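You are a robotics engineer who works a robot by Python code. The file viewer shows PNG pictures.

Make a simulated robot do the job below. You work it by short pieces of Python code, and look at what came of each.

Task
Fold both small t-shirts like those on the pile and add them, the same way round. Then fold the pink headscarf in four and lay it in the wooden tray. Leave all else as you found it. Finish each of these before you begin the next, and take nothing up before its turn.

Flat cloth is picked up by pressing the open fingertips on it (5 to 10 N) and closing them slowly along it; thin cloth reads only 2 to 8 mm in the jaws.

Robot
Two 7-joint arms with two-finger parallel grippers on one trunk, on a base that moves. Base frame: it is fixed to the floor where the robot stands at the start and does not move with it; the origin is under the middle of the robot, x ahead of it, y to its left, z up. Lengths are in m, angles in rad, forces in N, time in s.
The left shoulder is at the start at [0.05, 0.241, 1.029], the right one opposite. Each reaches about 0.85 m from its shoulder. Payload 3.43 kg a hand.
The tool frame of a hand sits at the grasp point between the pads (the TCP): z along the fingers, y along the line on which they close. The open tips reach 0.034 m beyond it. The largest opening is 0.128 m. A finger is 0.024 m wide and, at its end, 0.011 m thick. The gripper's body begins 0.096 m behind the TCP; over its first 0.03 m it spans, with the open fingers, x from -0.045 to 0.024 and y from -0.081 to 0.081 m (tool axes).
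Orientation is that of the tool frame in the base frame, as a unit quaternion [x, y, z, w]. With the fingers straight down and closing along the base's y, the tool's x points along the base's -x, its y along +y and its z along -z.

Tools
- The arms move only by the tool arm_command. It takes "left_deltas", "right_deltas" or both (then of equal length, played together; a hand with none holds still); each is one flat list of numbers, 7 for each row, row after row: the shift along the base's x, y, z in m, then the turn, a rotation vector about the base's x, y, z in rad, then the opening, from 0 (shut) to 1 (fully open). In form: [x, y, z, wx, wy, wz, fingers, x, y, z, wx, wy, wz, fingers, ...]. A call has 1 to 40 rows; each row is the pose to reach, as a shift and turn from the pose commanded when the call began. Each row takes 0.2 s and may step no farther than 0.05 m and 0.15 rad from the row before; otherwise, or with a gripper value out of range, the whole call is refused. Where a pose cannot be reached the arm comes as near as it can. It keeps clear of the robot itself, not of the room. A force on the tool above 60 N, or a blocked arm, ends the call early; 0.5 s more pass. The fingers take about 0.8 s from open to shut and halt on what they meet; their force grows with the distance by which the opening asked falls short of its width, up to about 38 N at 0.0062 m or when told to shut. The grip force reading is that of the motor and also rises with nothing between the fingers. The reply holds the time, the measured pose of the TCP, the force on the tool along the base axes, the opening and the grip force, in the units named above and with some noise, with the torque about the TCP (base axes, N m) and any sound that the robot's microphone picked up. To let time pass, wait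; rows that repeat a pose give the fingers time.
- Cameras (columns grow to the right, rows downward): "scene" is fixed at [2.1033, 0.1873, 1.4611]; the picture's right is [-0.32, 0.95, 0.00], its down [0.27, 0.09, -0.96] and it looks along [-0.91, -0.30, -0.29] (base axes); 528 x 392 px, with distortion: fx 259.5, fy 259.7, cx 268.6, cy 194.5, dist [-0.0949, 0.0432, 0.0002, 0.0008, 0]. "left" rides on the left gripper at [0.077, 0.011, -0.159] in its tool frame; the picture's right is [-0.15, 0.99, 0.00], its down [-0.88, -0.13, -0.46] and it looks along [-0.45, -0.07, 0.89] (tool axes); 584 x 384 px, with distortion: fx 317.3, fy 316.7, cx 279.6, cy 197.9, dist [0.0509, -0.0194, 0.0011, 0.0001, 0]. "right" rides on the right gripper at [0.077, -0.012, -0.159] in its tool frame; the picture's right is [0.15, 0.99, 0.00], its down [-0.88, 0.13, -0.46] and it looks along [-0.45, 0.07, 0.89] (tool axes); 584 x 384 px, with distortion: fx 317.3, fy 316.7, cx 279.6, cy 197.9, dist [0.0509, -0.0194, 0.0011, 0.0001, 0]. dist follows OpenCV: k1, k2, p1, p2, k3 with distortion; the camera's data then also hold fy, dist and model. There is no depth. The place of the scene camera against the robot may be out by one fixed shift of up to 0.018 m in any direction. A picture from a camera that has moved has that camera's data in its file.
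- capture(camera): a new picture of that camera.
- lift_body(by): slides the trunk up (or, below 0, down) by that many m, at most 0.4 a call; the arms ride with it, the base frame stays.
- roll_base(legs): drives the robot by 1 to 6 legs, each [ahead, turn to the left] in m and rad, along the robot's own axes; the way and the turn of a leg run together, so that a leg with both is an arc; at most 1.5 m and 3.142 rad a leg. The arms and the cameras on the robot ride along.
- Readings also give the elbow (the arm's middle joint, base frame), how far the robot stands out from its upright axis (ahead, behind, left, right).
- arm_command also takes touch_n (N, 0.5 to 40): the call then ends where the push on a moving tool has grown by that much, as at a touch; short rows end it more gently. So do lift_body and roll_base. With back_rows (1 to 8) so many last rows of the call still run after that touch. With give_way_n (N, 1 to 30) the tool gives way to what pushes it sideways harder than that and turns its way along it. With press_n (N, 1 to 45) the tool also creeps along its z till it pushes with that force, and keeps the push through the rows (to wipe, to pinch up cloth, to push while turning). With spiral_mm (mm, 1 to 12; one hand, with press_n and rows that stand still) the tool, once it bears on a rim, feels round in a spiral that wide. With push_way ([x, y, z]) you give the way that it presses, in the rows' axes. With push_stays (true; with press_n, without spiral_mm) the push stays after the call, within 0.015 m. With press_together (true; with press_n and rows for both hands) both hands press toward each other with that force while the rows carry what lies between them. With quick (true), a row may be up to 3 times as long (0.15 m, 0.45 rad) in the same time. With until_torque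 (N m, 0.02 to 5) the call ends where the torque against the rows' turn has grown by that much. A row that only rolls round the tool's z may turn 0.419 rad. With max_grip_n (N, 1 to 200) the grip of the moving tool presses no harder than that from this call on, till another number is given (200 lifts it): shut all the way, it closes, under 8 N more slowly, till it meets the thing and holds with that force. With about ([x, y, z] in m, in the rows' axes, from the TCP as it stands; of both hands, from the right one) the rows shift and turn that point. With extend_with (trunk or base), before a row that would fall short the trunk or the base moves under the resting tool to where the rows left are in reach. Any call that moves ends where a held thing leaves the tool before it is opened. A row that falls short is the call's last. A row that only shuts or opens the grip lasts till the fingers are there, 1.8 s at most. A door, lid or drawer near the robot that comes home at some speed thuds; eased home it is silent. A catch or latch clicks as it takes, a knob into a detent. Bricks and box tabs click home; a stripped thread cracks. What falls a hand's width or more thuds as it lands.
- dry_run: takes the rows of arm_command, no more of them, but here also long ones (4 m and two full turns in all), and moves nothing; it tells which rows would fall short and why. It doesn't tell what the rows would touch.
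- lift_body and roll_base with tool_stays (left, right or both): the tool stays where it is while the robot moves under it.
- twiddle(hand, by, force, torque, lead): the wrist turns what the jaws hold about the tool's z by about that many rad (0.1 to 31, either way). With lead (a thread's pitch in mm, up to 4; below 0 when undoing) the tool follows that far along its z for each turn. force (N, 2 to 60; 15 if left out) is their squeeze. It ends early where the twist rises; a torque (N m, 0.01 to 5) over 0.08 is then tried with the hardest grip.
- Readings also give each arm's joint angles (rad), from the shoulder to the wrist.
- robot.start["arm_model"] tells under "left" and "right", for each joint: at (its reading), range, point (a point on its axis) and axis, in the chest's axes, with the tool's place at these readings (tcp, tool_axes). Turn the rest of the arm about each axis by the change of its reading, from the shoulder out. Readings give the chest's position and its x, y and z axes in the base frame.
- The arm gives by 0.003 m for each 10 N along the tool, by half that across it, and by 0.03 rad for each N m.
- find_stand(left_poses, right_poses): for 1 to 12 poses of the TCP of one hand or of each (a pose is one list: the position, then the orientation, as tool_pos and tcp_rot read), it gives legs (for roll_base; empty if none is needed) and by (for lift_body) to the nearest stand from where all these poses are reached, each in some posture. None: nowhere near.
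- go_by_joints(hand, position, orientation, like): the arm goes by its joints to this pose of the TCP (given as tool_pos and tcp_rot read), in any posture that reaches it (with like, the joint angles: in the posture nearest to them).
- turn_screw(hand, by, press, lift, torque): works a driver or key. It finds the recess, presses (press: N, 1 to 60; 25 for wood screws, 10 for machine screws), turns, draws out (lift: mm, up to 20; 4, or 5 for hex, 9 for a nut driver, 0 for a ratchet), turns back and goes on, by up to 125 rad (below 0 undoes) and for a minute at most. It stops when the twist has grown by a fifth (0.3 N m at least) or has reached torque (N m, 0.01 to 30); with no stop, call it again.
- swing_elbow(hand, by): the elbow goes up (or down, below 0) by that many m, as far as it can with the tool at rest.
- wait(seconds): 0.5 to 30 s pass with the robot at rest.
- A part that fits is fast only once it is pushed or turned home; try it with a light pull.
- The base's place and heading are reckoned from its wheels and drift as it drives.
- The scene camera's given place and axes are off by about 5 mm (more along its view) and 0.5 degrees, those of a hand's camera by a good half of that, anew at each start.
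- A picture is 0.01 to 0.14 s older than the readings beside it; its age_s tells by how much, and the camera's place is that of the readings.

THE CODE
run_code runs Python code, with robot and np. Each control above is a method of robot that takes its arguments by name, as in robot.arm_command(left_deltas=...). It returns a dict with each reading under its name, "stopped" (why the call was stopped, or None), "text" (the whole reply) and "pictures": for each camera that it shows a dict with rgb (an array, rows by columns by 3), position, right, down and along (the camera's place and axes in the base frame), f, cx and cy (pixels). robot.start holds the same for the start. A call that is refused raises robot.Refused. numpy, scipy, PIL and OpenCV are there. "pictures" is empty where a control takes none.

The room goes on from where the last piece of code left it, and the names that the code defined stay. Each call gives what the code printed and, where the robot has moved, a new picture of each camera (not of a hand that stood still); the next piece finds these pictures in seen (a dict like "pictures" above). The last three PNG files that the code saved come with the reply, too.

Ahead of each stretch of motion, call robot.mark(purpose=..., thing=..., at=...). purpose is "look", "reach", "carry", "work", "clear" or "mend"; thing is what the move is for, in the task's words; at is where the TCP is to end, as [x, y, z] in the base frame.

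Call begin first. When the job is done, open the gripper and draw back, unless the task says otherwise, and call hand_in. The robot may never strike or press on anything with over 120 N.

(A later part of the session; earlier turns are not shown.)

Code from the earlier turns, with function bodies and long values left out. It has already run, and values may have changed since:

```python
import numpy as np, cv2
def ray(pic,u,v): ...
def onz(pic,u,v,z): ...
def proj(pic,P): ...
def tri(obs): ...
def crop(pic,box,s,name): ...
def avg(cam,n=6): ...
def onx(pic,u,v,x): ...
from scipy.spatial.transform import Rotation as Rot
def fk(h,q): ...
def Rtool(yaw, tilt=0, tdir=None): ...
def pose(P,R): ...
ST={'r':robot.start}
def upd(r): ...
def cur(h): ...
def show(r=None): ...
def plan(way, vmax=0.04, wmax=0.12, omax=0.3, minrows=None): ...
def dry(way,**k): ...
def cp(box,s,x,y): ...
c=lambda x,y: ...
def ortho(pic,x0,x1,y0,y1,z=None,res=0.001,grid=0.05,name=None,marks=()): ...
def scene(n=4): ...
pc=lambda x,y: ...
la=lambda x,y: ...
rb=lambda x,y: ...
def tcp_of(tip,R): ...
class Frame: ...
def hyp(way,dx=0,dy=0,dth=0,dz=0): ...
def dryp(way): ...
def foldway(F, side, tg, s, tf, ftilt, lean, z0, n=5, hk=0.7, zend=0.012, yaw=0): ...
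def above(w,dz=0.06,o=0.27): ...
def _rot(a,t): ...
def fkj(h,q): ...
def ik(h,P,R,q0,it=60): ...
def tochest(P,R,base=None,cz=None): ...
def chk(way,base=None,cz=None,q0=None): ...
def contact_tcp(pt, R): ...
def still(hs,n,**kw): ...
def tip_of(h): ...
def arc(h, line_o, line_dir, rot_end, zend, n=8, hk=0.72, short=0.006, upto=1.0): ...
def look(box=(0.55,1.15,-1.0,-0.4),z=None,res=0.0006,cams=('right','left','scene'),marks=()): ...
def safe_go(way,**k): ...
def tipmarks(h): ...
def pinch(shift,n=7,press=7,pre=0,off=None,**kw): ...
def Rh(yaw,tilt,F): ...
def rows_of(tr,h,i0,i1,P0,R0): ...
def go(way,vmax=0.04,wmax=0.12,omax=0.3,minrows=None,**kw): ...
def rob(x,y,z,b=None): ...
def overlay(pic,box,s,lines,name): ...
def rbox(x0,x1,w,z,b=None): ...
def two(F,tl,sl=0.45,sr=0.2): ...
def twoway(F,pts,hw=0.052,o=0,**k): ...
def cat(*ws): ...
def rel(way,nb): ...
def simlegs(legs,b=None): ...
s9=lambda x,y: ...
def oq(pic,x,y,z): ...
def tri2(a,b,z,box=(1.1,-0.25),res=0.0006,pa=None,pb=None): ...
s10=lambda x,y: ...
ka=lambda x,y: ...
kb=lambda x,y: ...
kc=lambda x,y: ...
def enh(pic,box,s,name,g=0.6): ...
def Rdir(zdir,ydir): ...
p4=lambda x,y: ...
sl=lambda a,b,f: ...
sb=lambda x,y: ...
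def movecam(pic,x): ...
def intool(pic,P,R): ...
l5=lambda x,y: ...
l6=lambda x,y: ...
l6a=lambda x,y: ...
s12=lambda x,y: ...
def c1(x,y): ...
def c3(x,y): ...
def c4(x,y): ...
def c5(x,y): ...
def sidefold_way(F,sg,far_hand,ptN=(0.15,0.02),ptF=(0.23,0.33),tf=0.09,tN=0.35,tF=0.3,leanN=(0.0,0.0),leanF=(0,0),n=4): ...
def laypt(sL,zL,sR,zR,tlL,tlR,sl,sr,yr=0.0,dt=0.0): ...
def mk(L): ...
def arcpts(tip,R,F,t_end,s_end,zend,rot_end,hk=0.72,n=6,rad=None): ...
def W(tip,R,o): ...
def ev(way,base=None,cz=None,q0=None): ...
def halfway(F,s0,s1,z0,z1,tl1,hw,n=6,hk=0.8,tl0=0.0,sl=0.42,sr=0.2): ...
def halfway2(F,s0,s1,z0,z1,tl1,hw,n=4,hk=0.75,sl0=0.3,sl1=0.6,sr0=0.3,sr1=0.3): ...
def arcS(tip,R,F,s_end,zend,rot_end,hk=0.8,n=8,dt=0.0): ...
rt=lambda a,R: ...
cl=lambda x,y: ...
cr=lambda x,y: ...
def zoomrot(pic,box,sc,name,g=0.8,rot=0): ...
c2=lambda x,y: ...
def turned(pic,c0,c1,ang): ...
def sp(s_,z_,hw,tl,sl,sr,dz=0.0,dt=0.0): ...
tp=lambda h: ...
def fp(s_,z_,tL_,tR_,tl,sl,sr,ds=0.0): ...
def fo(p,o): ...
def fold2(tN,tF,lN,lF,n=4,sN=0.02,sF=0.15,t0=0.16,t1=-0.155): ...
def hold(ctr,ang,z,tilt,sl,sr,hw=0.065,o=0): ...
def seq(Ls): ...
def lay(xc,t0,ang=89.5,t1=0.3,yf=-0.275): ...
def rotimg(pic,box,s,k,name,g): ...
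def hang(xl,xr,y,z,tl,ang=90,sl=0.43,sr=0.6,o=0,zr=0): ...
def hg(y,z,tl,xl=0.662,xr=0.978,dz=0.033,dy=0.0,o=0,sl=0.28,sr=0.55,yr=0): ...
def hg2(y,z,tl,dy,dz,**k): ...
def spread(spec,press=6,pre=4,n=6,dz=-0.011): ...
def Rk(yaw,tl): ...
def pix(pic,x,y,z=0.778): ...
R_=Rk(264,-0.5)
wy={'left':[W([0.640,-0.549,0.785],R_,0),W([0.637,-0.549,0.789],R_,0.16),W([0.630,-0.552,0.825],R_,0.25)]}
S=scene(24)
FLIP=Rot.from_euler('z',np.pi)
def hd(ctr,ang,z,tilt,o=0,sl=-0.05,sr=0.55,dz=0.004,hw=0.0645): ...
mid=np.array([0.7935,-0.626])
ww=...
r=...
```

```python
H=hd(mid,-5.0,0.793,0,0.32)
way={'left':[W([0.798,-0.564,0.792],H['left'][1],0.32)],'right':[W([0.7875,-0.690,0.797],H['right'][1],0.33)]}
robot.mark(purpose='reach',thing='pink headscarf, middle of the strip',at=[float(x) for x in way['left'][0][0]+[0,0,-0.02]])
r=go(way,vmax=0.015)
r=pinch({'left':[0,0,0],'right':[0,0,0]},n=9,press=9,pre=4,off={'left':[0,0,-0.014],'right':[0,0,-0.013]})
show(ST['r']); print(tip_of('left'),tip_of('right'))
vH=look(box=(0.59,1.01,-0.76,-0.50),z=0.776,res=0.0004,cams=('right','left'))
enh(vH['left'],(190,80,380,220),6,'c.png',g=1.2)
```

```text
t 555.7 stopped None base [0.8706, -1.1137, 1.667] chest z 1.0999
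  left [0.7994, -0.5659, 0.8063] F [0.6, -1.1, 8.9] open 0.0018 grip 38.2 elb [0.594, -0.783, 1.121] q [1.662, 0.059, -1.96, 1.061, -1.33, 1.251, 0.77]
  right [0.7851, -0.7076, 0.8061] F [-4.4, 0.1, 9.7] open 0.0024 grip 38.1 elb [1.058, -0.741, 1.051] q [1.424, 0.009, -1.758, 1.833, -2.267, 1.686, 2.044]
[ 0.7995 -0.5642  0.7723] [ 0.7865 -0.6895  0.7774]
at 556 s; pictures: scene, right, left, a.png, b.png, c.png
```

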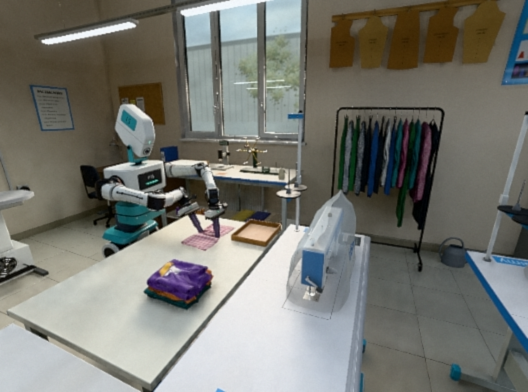

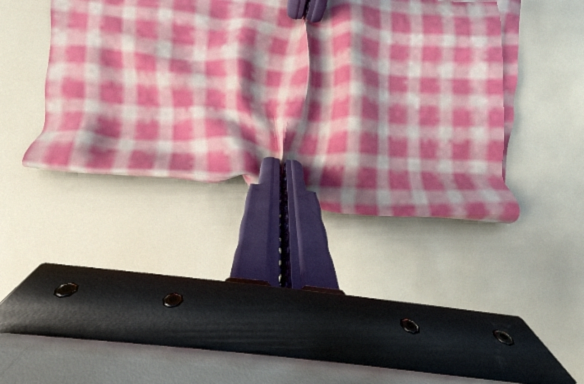

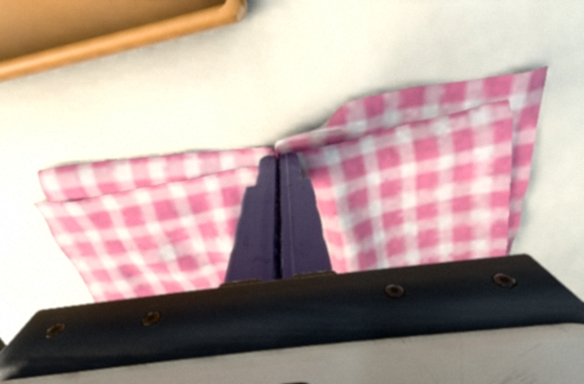

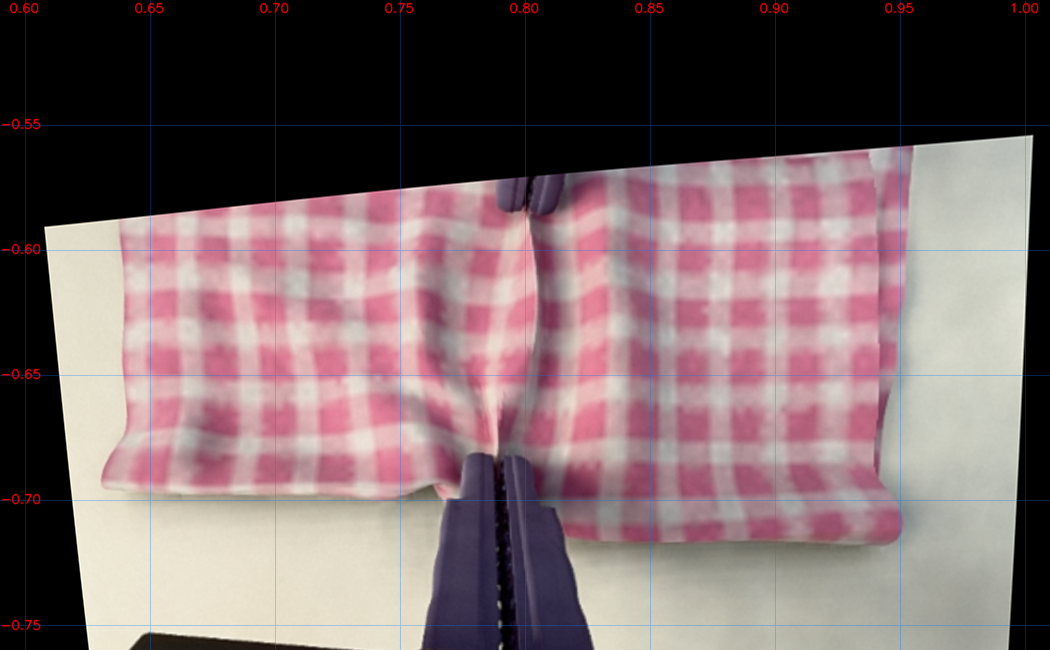

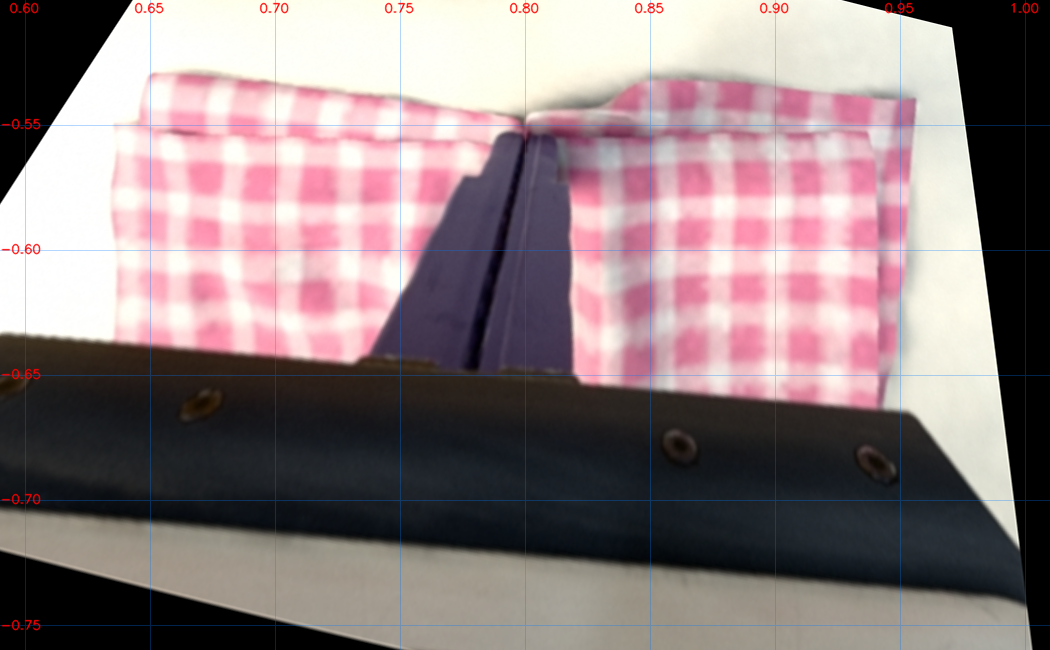

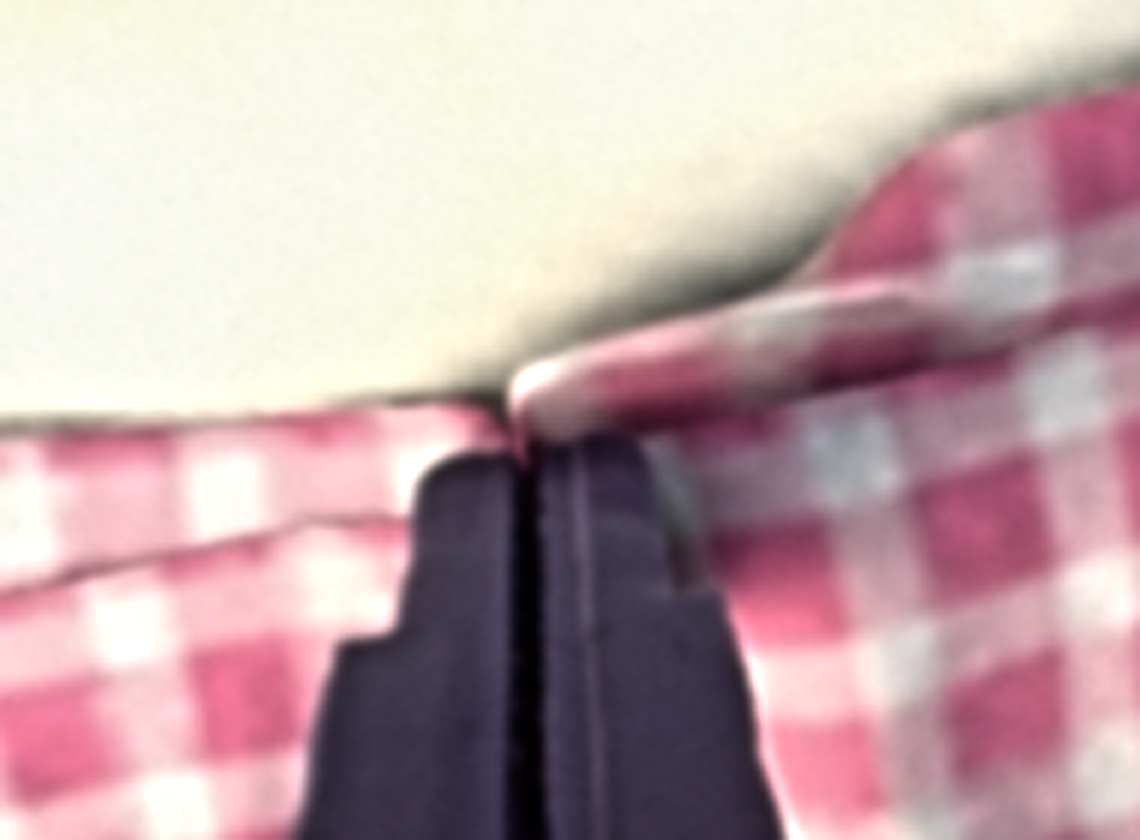

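```python
PL,RL=cur('left'); PR,RR=cur('right')
d1=np.array([-0.002,-0.002,0.09])
way={'left':[(PL+d1,RL,0)],'right':[(PR+d1,RR,0)]}
robot.mark(purpose='work',thing='pink headscarf, second fold',at=[float(x) for x in PL+[0,0,0.2]])
r=safe_go(way,vmax=0.018)
show(ST['r']); print(tip_of('left'),tip_of('right'))
S=scene(16); enh(S,(165,195,245,260),13,'a.png',g=0.9)
enh(avg('left',5),(100,40,480,270),3,'b.png',g=1.3)
```

```text
6 rows: every row is in reach
t 557.4 stopped None base [0.8706, -1.1137, 1.667] chest z 1.0941
  left [0.7955, -0.5681, 0.8917] F [-0.9, -0.3, -1.1] open 0.0018 grip 38.0 elb [0.585, -0.791, 1.163] q [1.817, 0.096, -1.888, 1.103, -1.251, 1.396, 0.764]
  right [0.7843, -0.7092, 0.8921] F [-2.6, 1.3, 1.0] open 0.0018 grip 38.1 elb [1.058, -0.738, 1.12] q [1.66, 0.009, -1.644, 1.88, -2.004, 1.731, 2.03]
[ 0.7955 -0.5665  0.8577] [ 0.7858 -0.6914  0.8632]
at 557 s; pictures: scene, right, left, a.png, b.png
```

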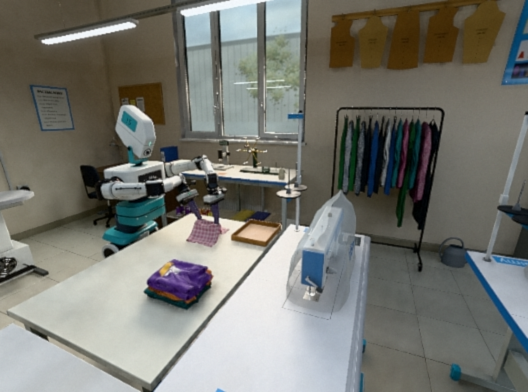

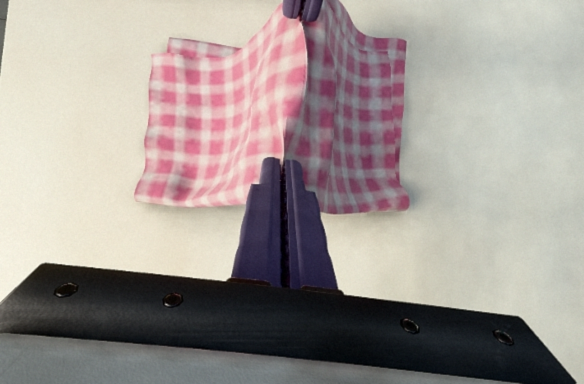

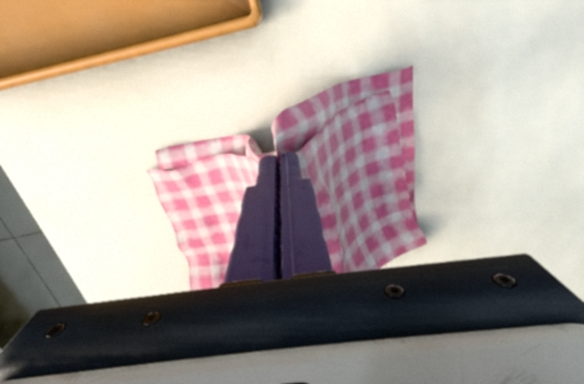

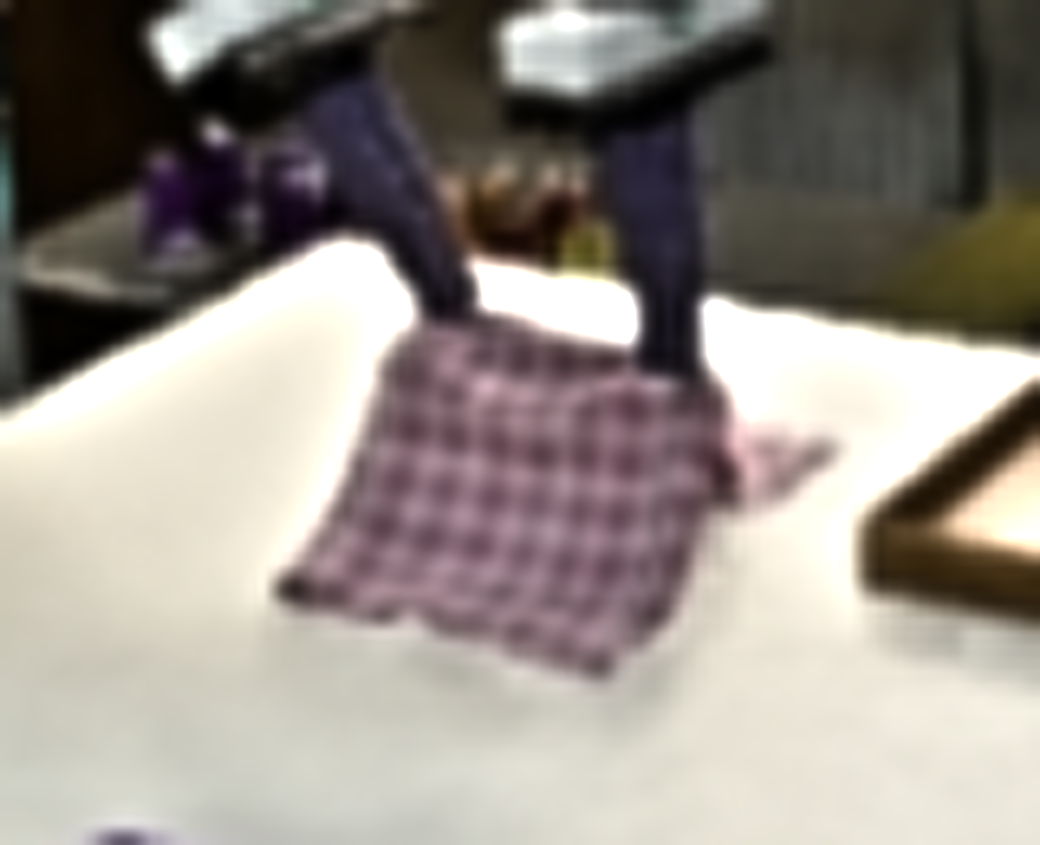

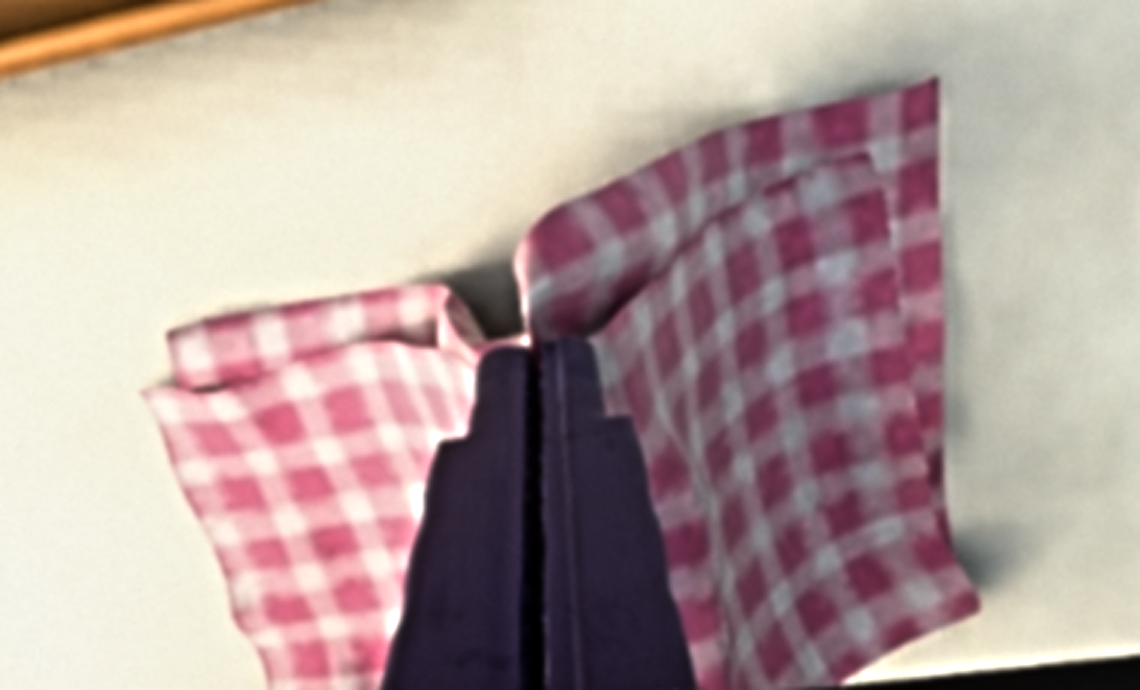

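```python
xc=0.682; A_=89.2
def hd2(c,a,z,t,o=0,**k): return hd(c,a,z,t,o,hw=0.0628,**k)
way=seq([hd2((0.79,-0.628),-4,0.955,0.0),hd2((0.775,-0.60),22,0.995,0.08),hd2((0.735,-0.53),60,1.005,0.38),hd2((0.693,-0.42),85,1.005,0.75),hd2((xc,-0.32),A_,1.0,1.02),hd2((xc,-0.275),A_,0.992,1.15)])
robot.mark(purpose='carry',thing='pink headscarf to the wooden tray',at=[float(x) for x in way['left'][-1][0]])
r=safe_go(way,vmax=[0.022,0.025,0.03,0.03,0.025,0.013],wmax=0.12)
show(ST['r']); print(tip_of('left'),tip_of('right'))
S=scene(16); enh(S,(205,165,305,255),10,'a.png',g=0.9)
L=avg('left',6); Rr=avg('right',6)
rotimg(Rr,(0,0,340,260),3.5,1,'b.png',0.6)
rotimg(L,(0,0,360,270),3.3,1,'c.png',0.8)
```

```text
27 rows: every row is in reach
t 563.3 stopped None base [0.8707, -1.1137, 1.667] chest z 1.0942
  left [0.6215, -0.3043, 1.0062] F [4.3, -0.1, 0.4] open 0.0018 grip 37.9 elb [0.531, -0.8, 1.147] q [1.778, 0.269, -2.056, 0.855, -2.128, 0.485, 2.674]
  right [0.7621, -0.303, 1.0075] F [-5.2, 1.9, -3.3] open 0.0018 grip 37.7 elb [1.049, -0.739, 1.087] q [1.545, -0.019, -1.497, 0.534, -1.827, 0.379, -1.147]
[ 0.6202 -0.2733  0.9923] [ 0.7447 -0.2763  0.9956]
at 565 s; pictures: scene, right, left, a.png, b.png, c.png
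```

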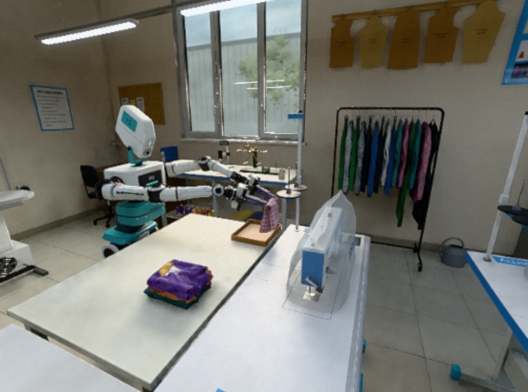

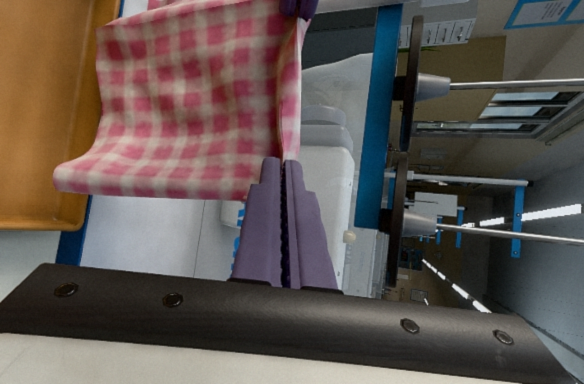

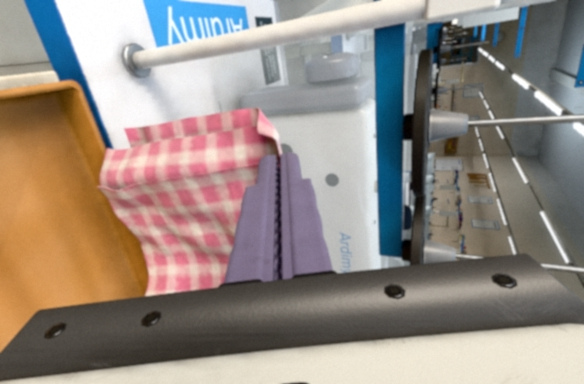

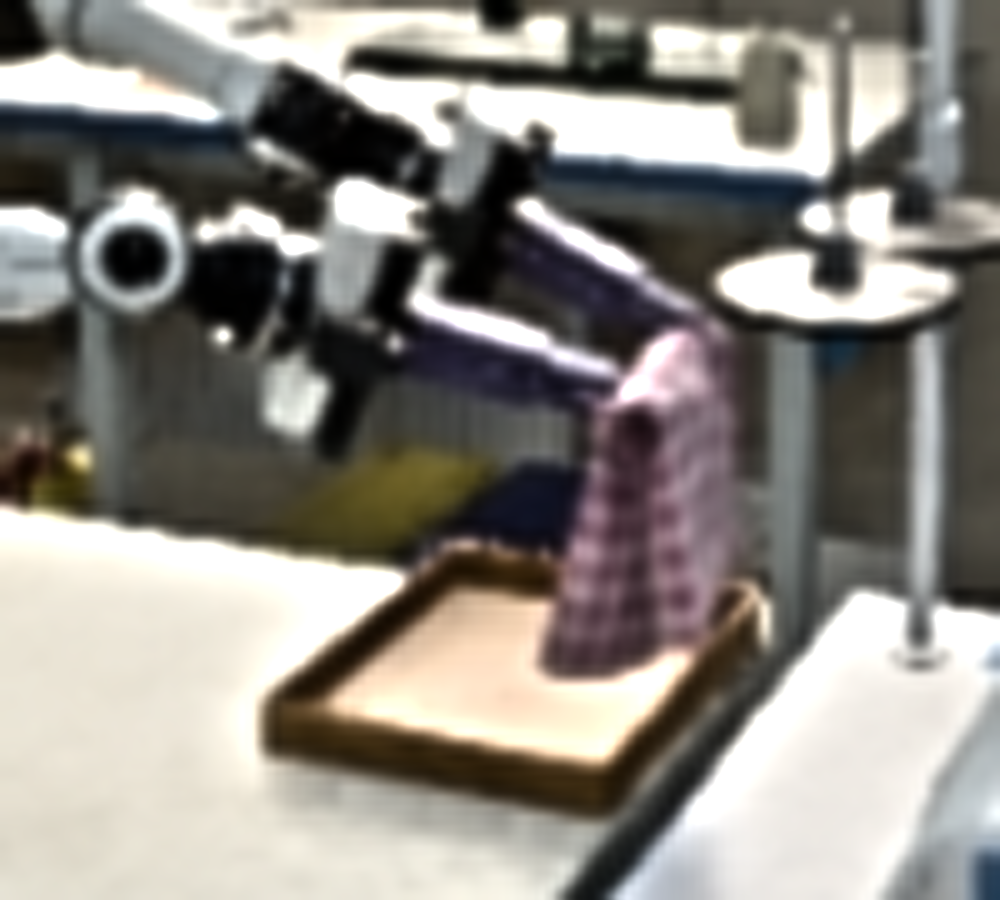

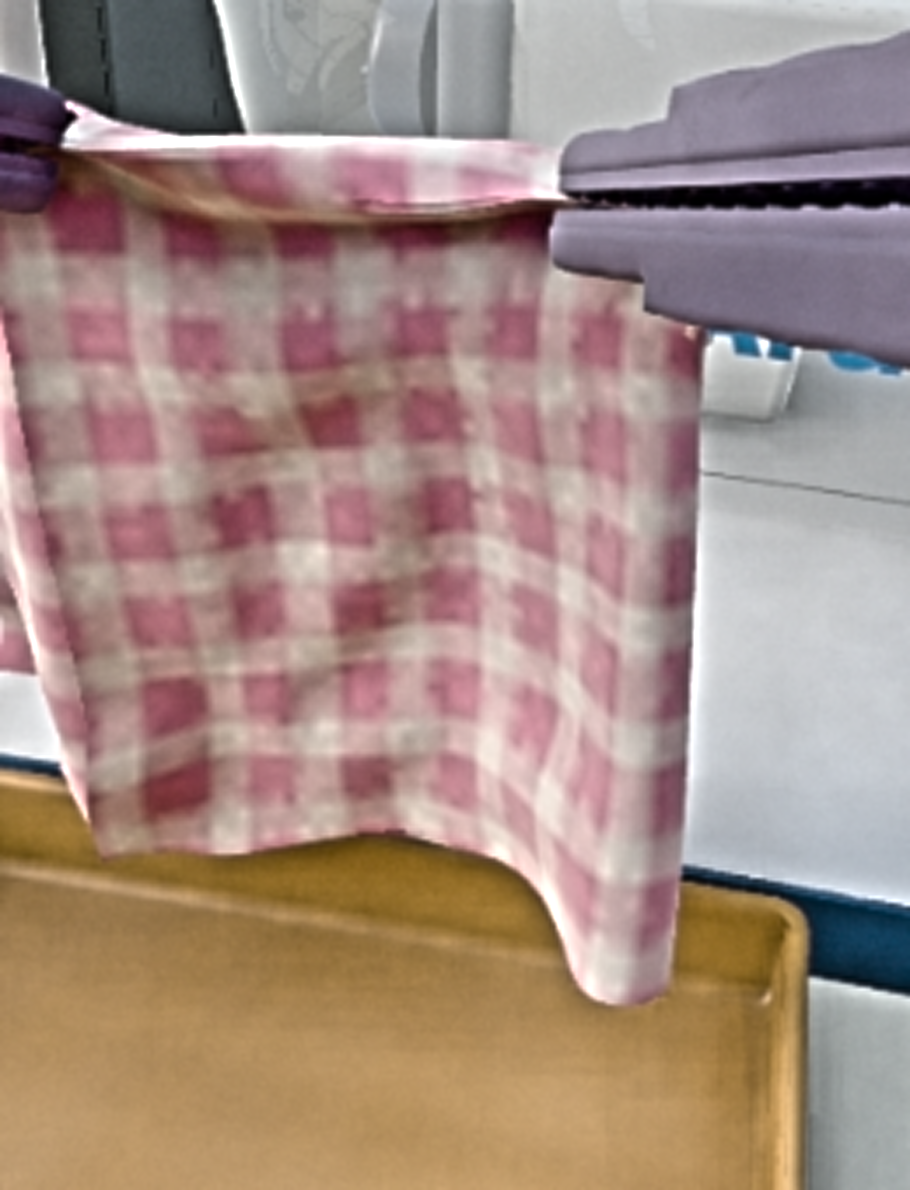

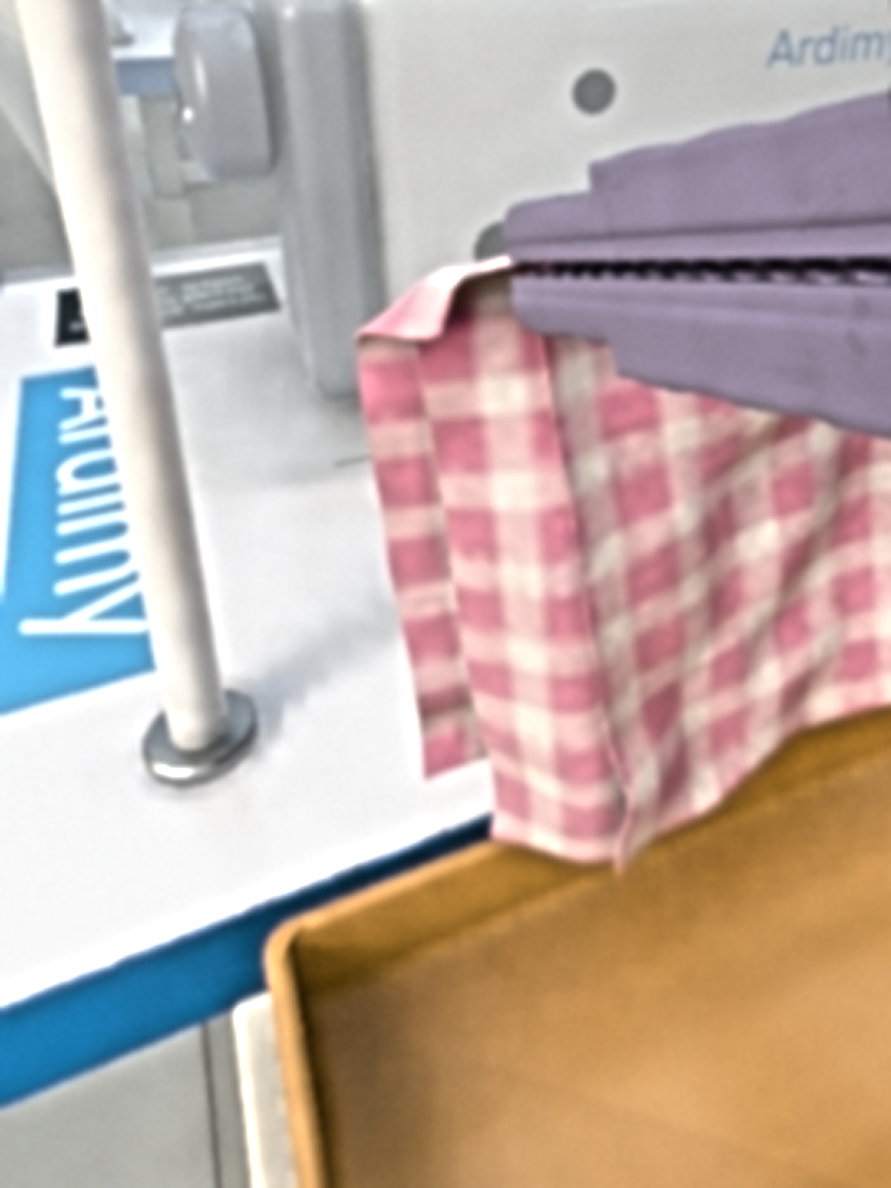

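```python
def unrot(u,v,box,s):  # pixel in rot90(k=1) picture -> source pixel
    Wd=(box[2]-box[0])*s
    return box[0]+(Wd-v)/s-0.5, box[1]+u/s-0.5
bR=(0,0,340,260); bL=(0,0,360,270)
print('B tube end',tri([(Rr,*unrot(625,1003,bR,3.5)),(S,205+560/10-2.4,165+678/10-2.6)]))
print('B top corner',tri([(Rr,*unrot(103,856,bR,3.5)),(L,*unrot(621,872,bL,3.3))]))
print('A inner corner',tri([(Rr,*unrot(-20,672,bR,3.5)),(L,*unrot(426,778,bL,3.3))]))
for n,(u,v) in dict(Ainner=(426,778),Binner=(494,838)).items():
    o_,d_=ray(L,*unrot(u,v,bL,3.3)); print(n,[ (o_+d_*(z-o_[2])/d_[2]).round(3) for z in (0.81,0.82,0.83)])
print('tray corners',onz(Rr,*unrot(803,912,bR,3.5),0.801),onz(L,*unrot(272,935,bL,3.3),0.801))
for x in (0.77,0.78): print(onx(S,205+668/10-2.4,165+655/10-2.6,x))
```

```text
B tube end (array([ 0.7649, -0.2986,  0.8288]), [array([ 7. , -2.2]), array([-0.7,  0.4])])
B top corner (array([ 0.6359, -0.2814,  0.814 ]), [array([-2.3, -1.2]), array([ 2.2, -0.4])])
A inner corner (array([ 0.591 , -0.2565,  0.8414]), [array([0.3, 0.2]), array([-0.3,  0. ])])
Ainner [array([ 0.596, -0.231,  0.81 ]), array([ 0.595, -0.239,  0.82 ]), array([ 0.593, -0.247,  0.83 ])]
Binner [array([ 0.608, -0.258,  0.81 ]), array([ 0.606, -0.264,  0.82 ]), array([ 0.604, -0.271,  0.83 ])]
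tray corners [ 0.8079 -0.2541  0.801 ] [ 0.5498 -0.2528  0.801 ]
[ 0.77   -0.227   0.8589]
[ 0.78   -0.2235  0.8637]
at 565 s; pictures: none, as the robot has not moved
```

```python
xc=0.679
def hd3(y,z,t,dz=-0.004,o=0): return hd((xc,y),A_,z,t,o,hw=0.0605,dz=dz)
way=seq([hd3(-0.265,0.98,1.19,0.0),hd3(-0.265,0.946,1.19),hd3(-0.30,0.942,1.08),hd3(-0.338,0.933,0.95),hd3(-0.365,0.915,0.85)])
robot.mark(purpose='carry',thing='pink headscarf into the wooden tray',at=[float(x) for x in hd3(-0.435,0.80,0.6)['left'][0]])
r=safe_go(way,vmax=[0.012,0.014,0.018,0.02,0.018],wmax=0.1)
show(ST['r']); print(tip_of('left'),tip_of('right'))
S=scene(16); enh(S,(205,175,295,255),11,'a.png',g=0.9)
L=avg('left',6); Rr=avg('right',6)
rotimg(Rr,(60,0,400,260),3.5,1,'b.png',0.6)
rotimg(L,(60,0,420,270),3.3,1,'c.png',0.8)
```

```text
10 rows: every row is in reach
t 567.1 stopped None base [0.8706, -1.1137, 1.667] chest z 1.0953
  left [0.6195, -0.3904, 0.9371] F [1.0, -0.2, 3.6] open 0.0018 grip 38.0 elb [0.475, -0.822, 1.139] q [1.747, 0.468, -1.897, 1.218, -2.035, 0.796, 2.527]
  right [0.757, -0.3885, 0.9301] F [-2.9, 0.0, -1.4] open 0.0018 grip 37.9 elb [1.107, -0.734, 1.089] q [1.555, 0.169, -1.658, 1.014, -1.96, 0.576, -0.623]
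[ 0.6182 -0.3648  0.9147] [ 0.7397 -0.3664  0.9109]
at 567 s; pictures: scene, right, left, a.png, b.png, c.png
```

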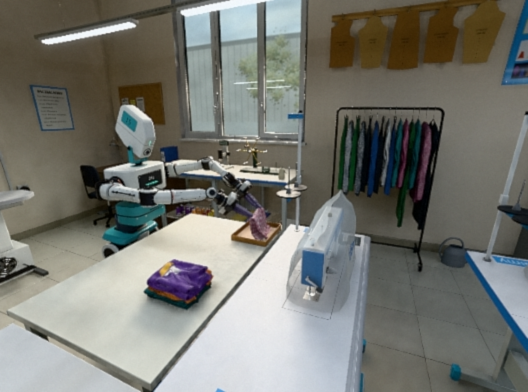

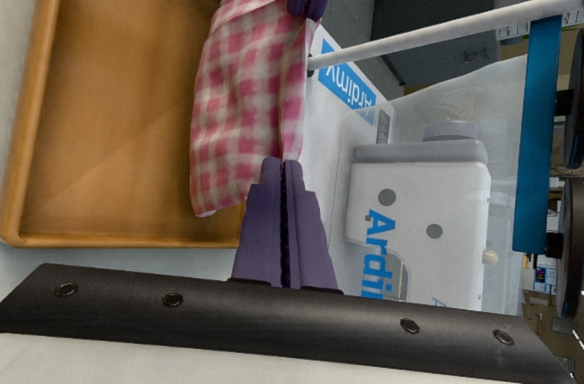

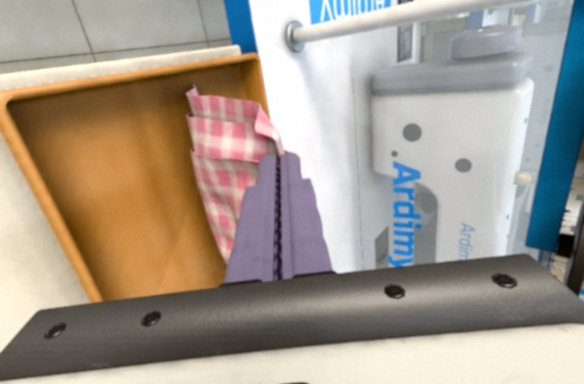

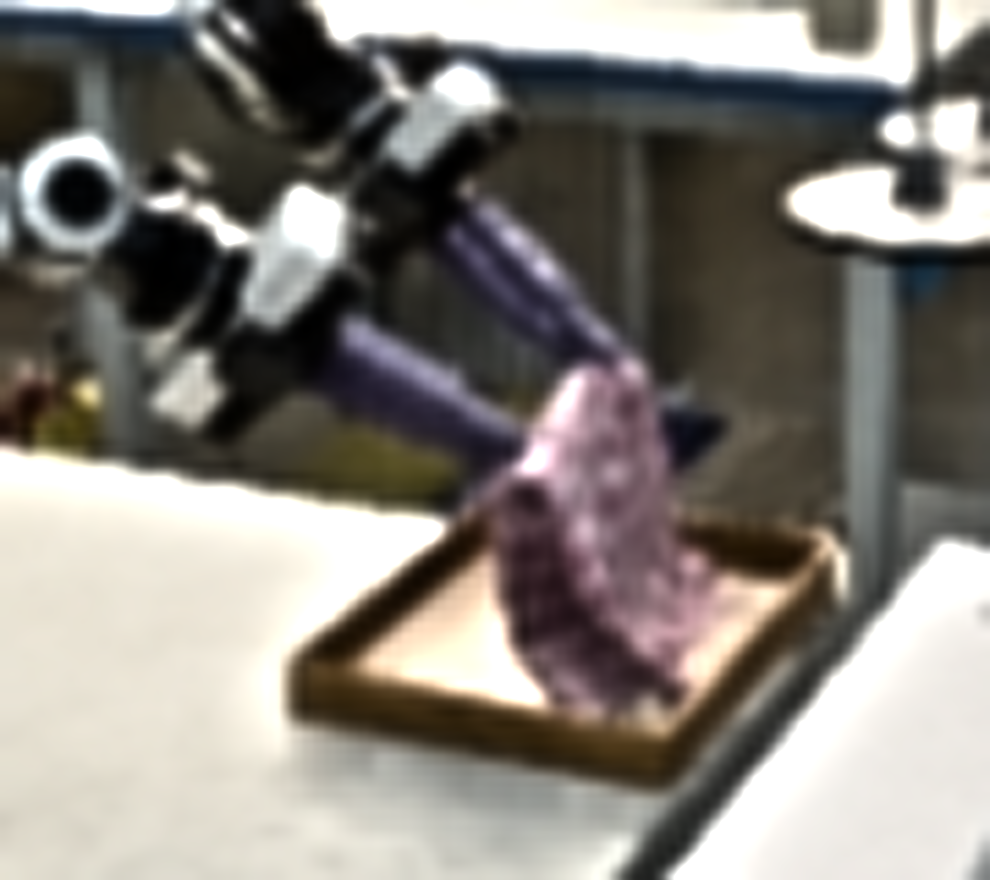

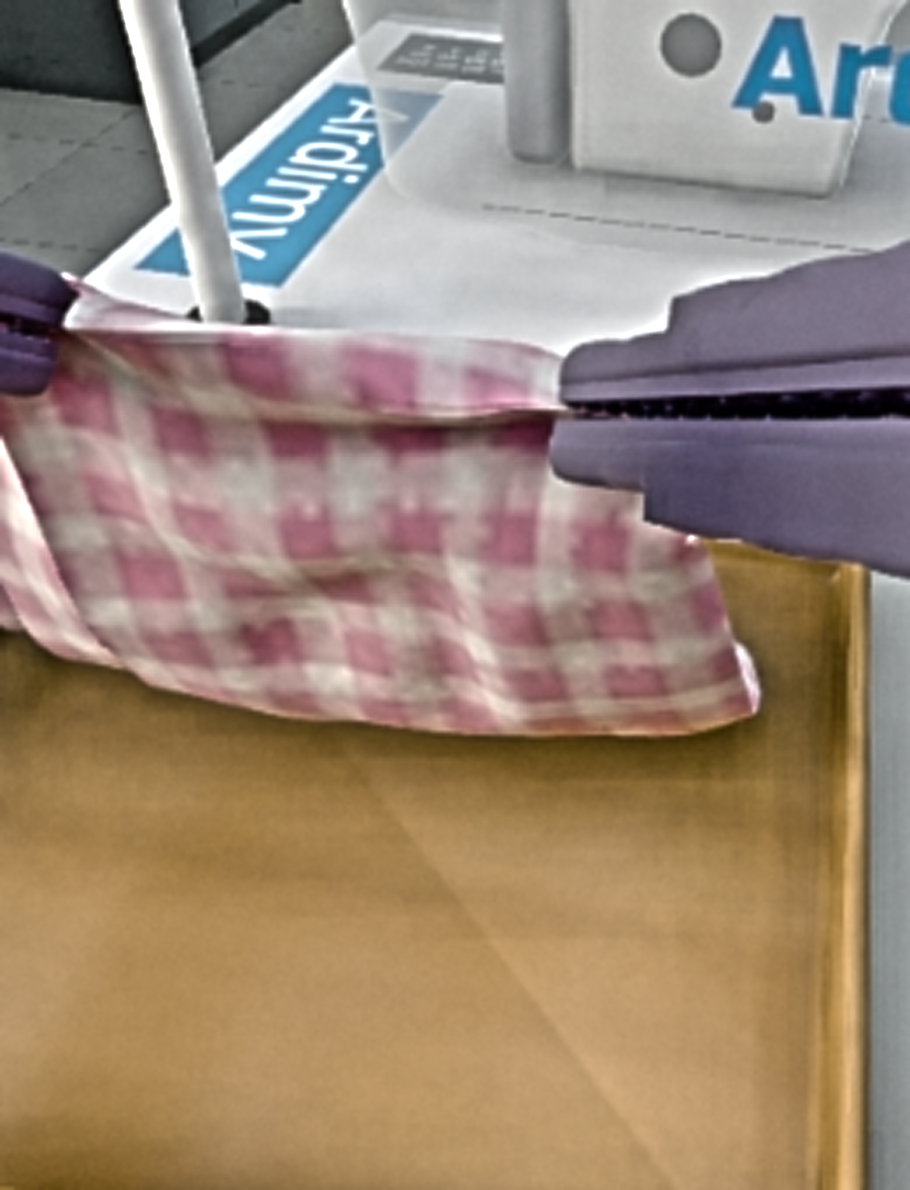

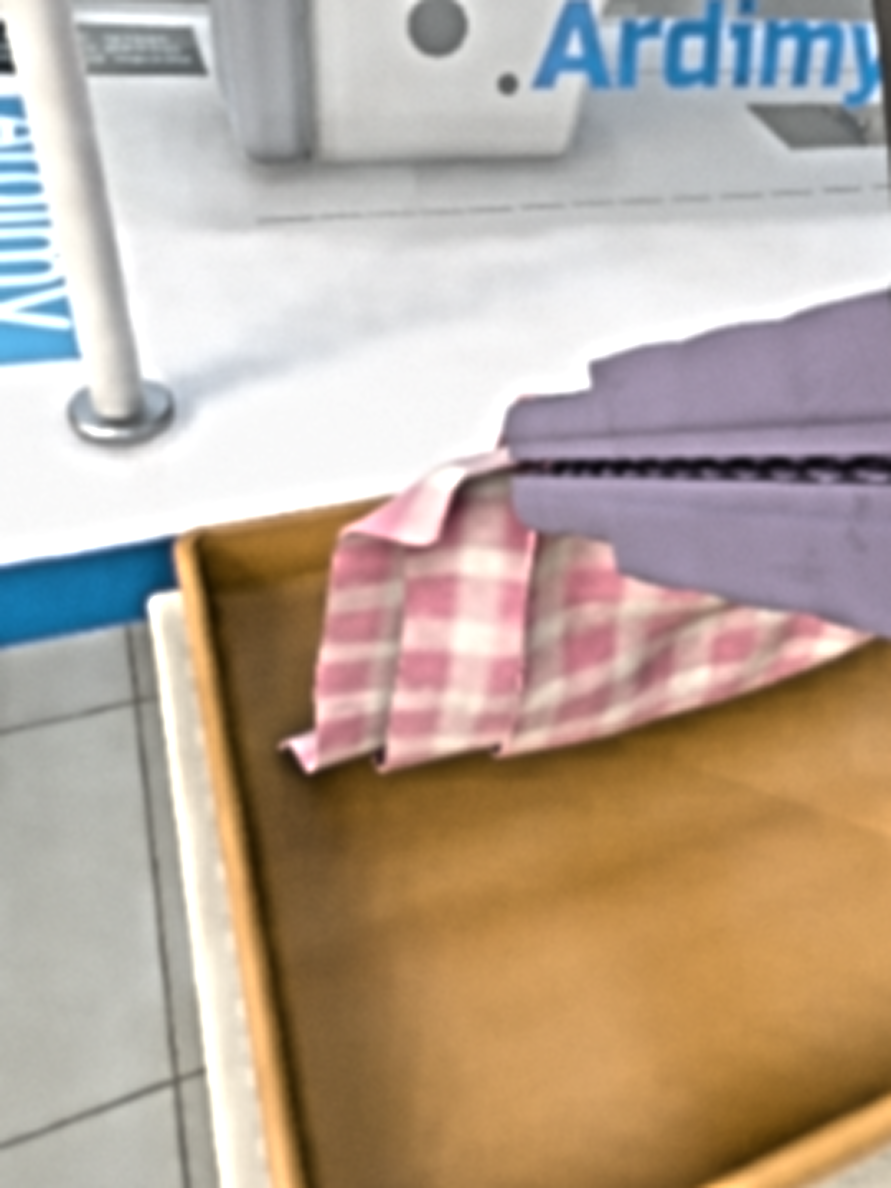

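```python
show()
```

```text
t 567.1 stopped None base [0.8706, -1.1137, 1.667] chest z 1.0953
  left [0.6195, -0.3904, 0.9371] F [1.0, -0.2, 3.6] open 0.0018 grip 38.0 elb [0.475, -0.822, 1.139] q [1.747, 0.468, -1.897, 1.218, -2.035, 0.796, 2.527]
  right [0.757, -0.3885, 0.9301] F [-2.9, 0.0, -1.4] open 0.0018 grip 37.9 elb [1.107, -0.734, 1.089] q [1.555, 0.169, -1.658, 1.014, -1.96, 0.576, -0.623]
at 567 s; pictures: none, as the robot has not moved
```

```python
print(A_, xc)
pl=avg('left',3); pr=avg('right',3); ps=scene()
enh(pl,(0,0,584,384),2,'a.png',1.0); enh(pr,(0,0,584,384),2,'b.png',1.0)
print(proj(ps,[0.68,-0.365,0.78]))
```

```text
89.2 0.679
[[253.2298 230.9319]]
at 567 s; pictures: a.png, b.png
```

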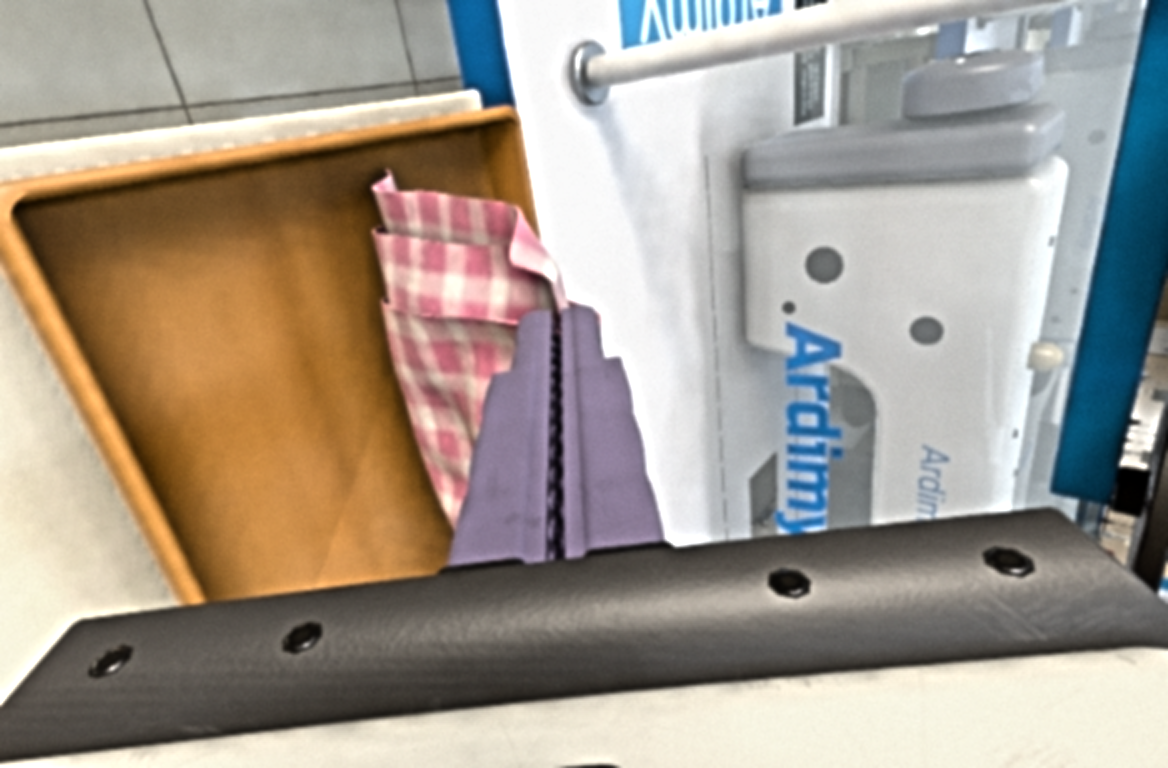

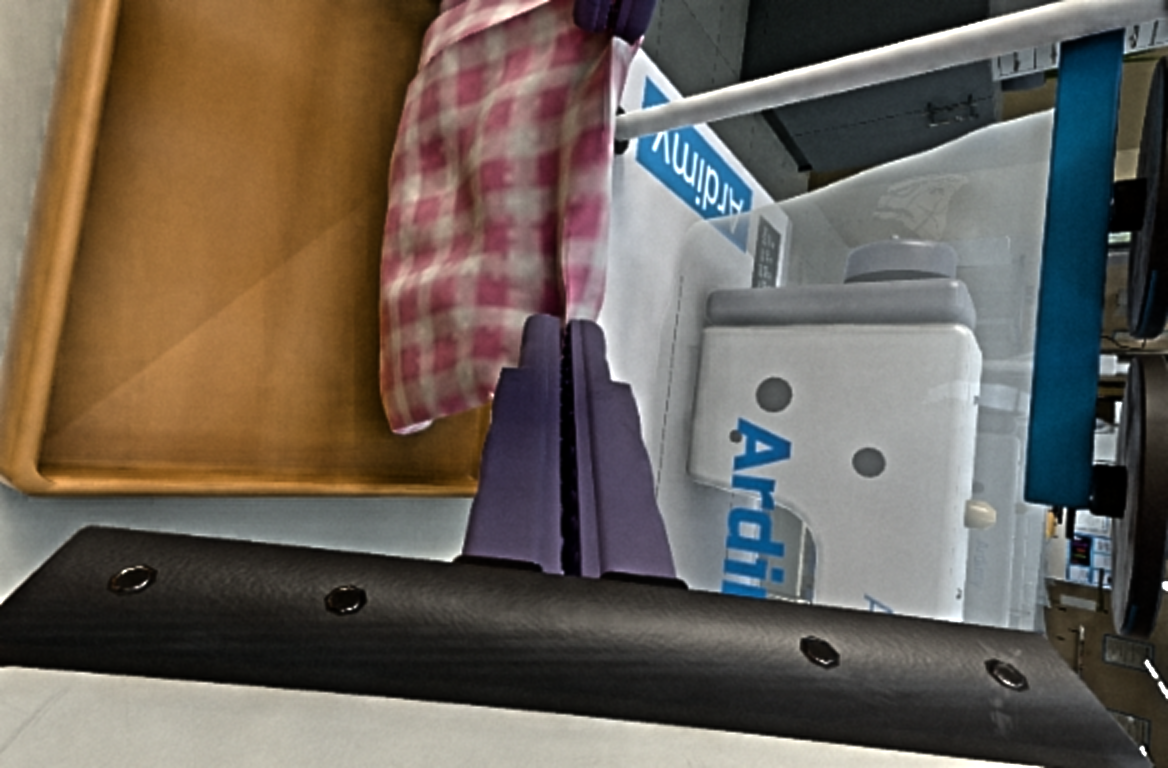

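```python
for nm,pic,pts in [('L',pl,[(190,92),(187,116),(192,152),(225,265),(194,86),(257,55),(7,102)]),('R',pr,[(197,216),(190,150),(205,50),(20,240)])]:
    for p in pts:
        print(nm,p,np.round(onz(pic,p[0],p[1],0.778) if True else 0,3))
ortho(pl,0.5,0.85,-0.52,-0.2,z=0.778,res=0.0005,name='a.png')
ortho(pr,0.5,0.85,-0.52,-0.2,z=0.778,res=0.0005,name='b.png')
ps=scene(8)
enh(ps,(215,185,295,250),12,'c.png',0.8)
```

```text
L (190, 92) [ 0.571 -0.327  0.778]
L (187, 116) [ 0.591 -0.338  0.778]
L (192, 152) [ 0.625 -0.343  0.778]
L (225, 265) [ 0.763 -0.342  0.778]
L (194, 86) [ 0.567 -0.321  0.778]
L (257, 55) [ 0.55  -0.232  0.778]
L (7, 102) [ 0.552 -0.461  0.778]
R (197, 216) [ 0.78  -0.322  0.778]
R (190, 150) [ 0.717 -0.341  0.778]
R (205, 50) [ 0.615 -0.339  0.778]
R (20, 240) [ 0.806 -0.459  0.778]
at 567 s; pictures: a.png, b.png, c.png
```

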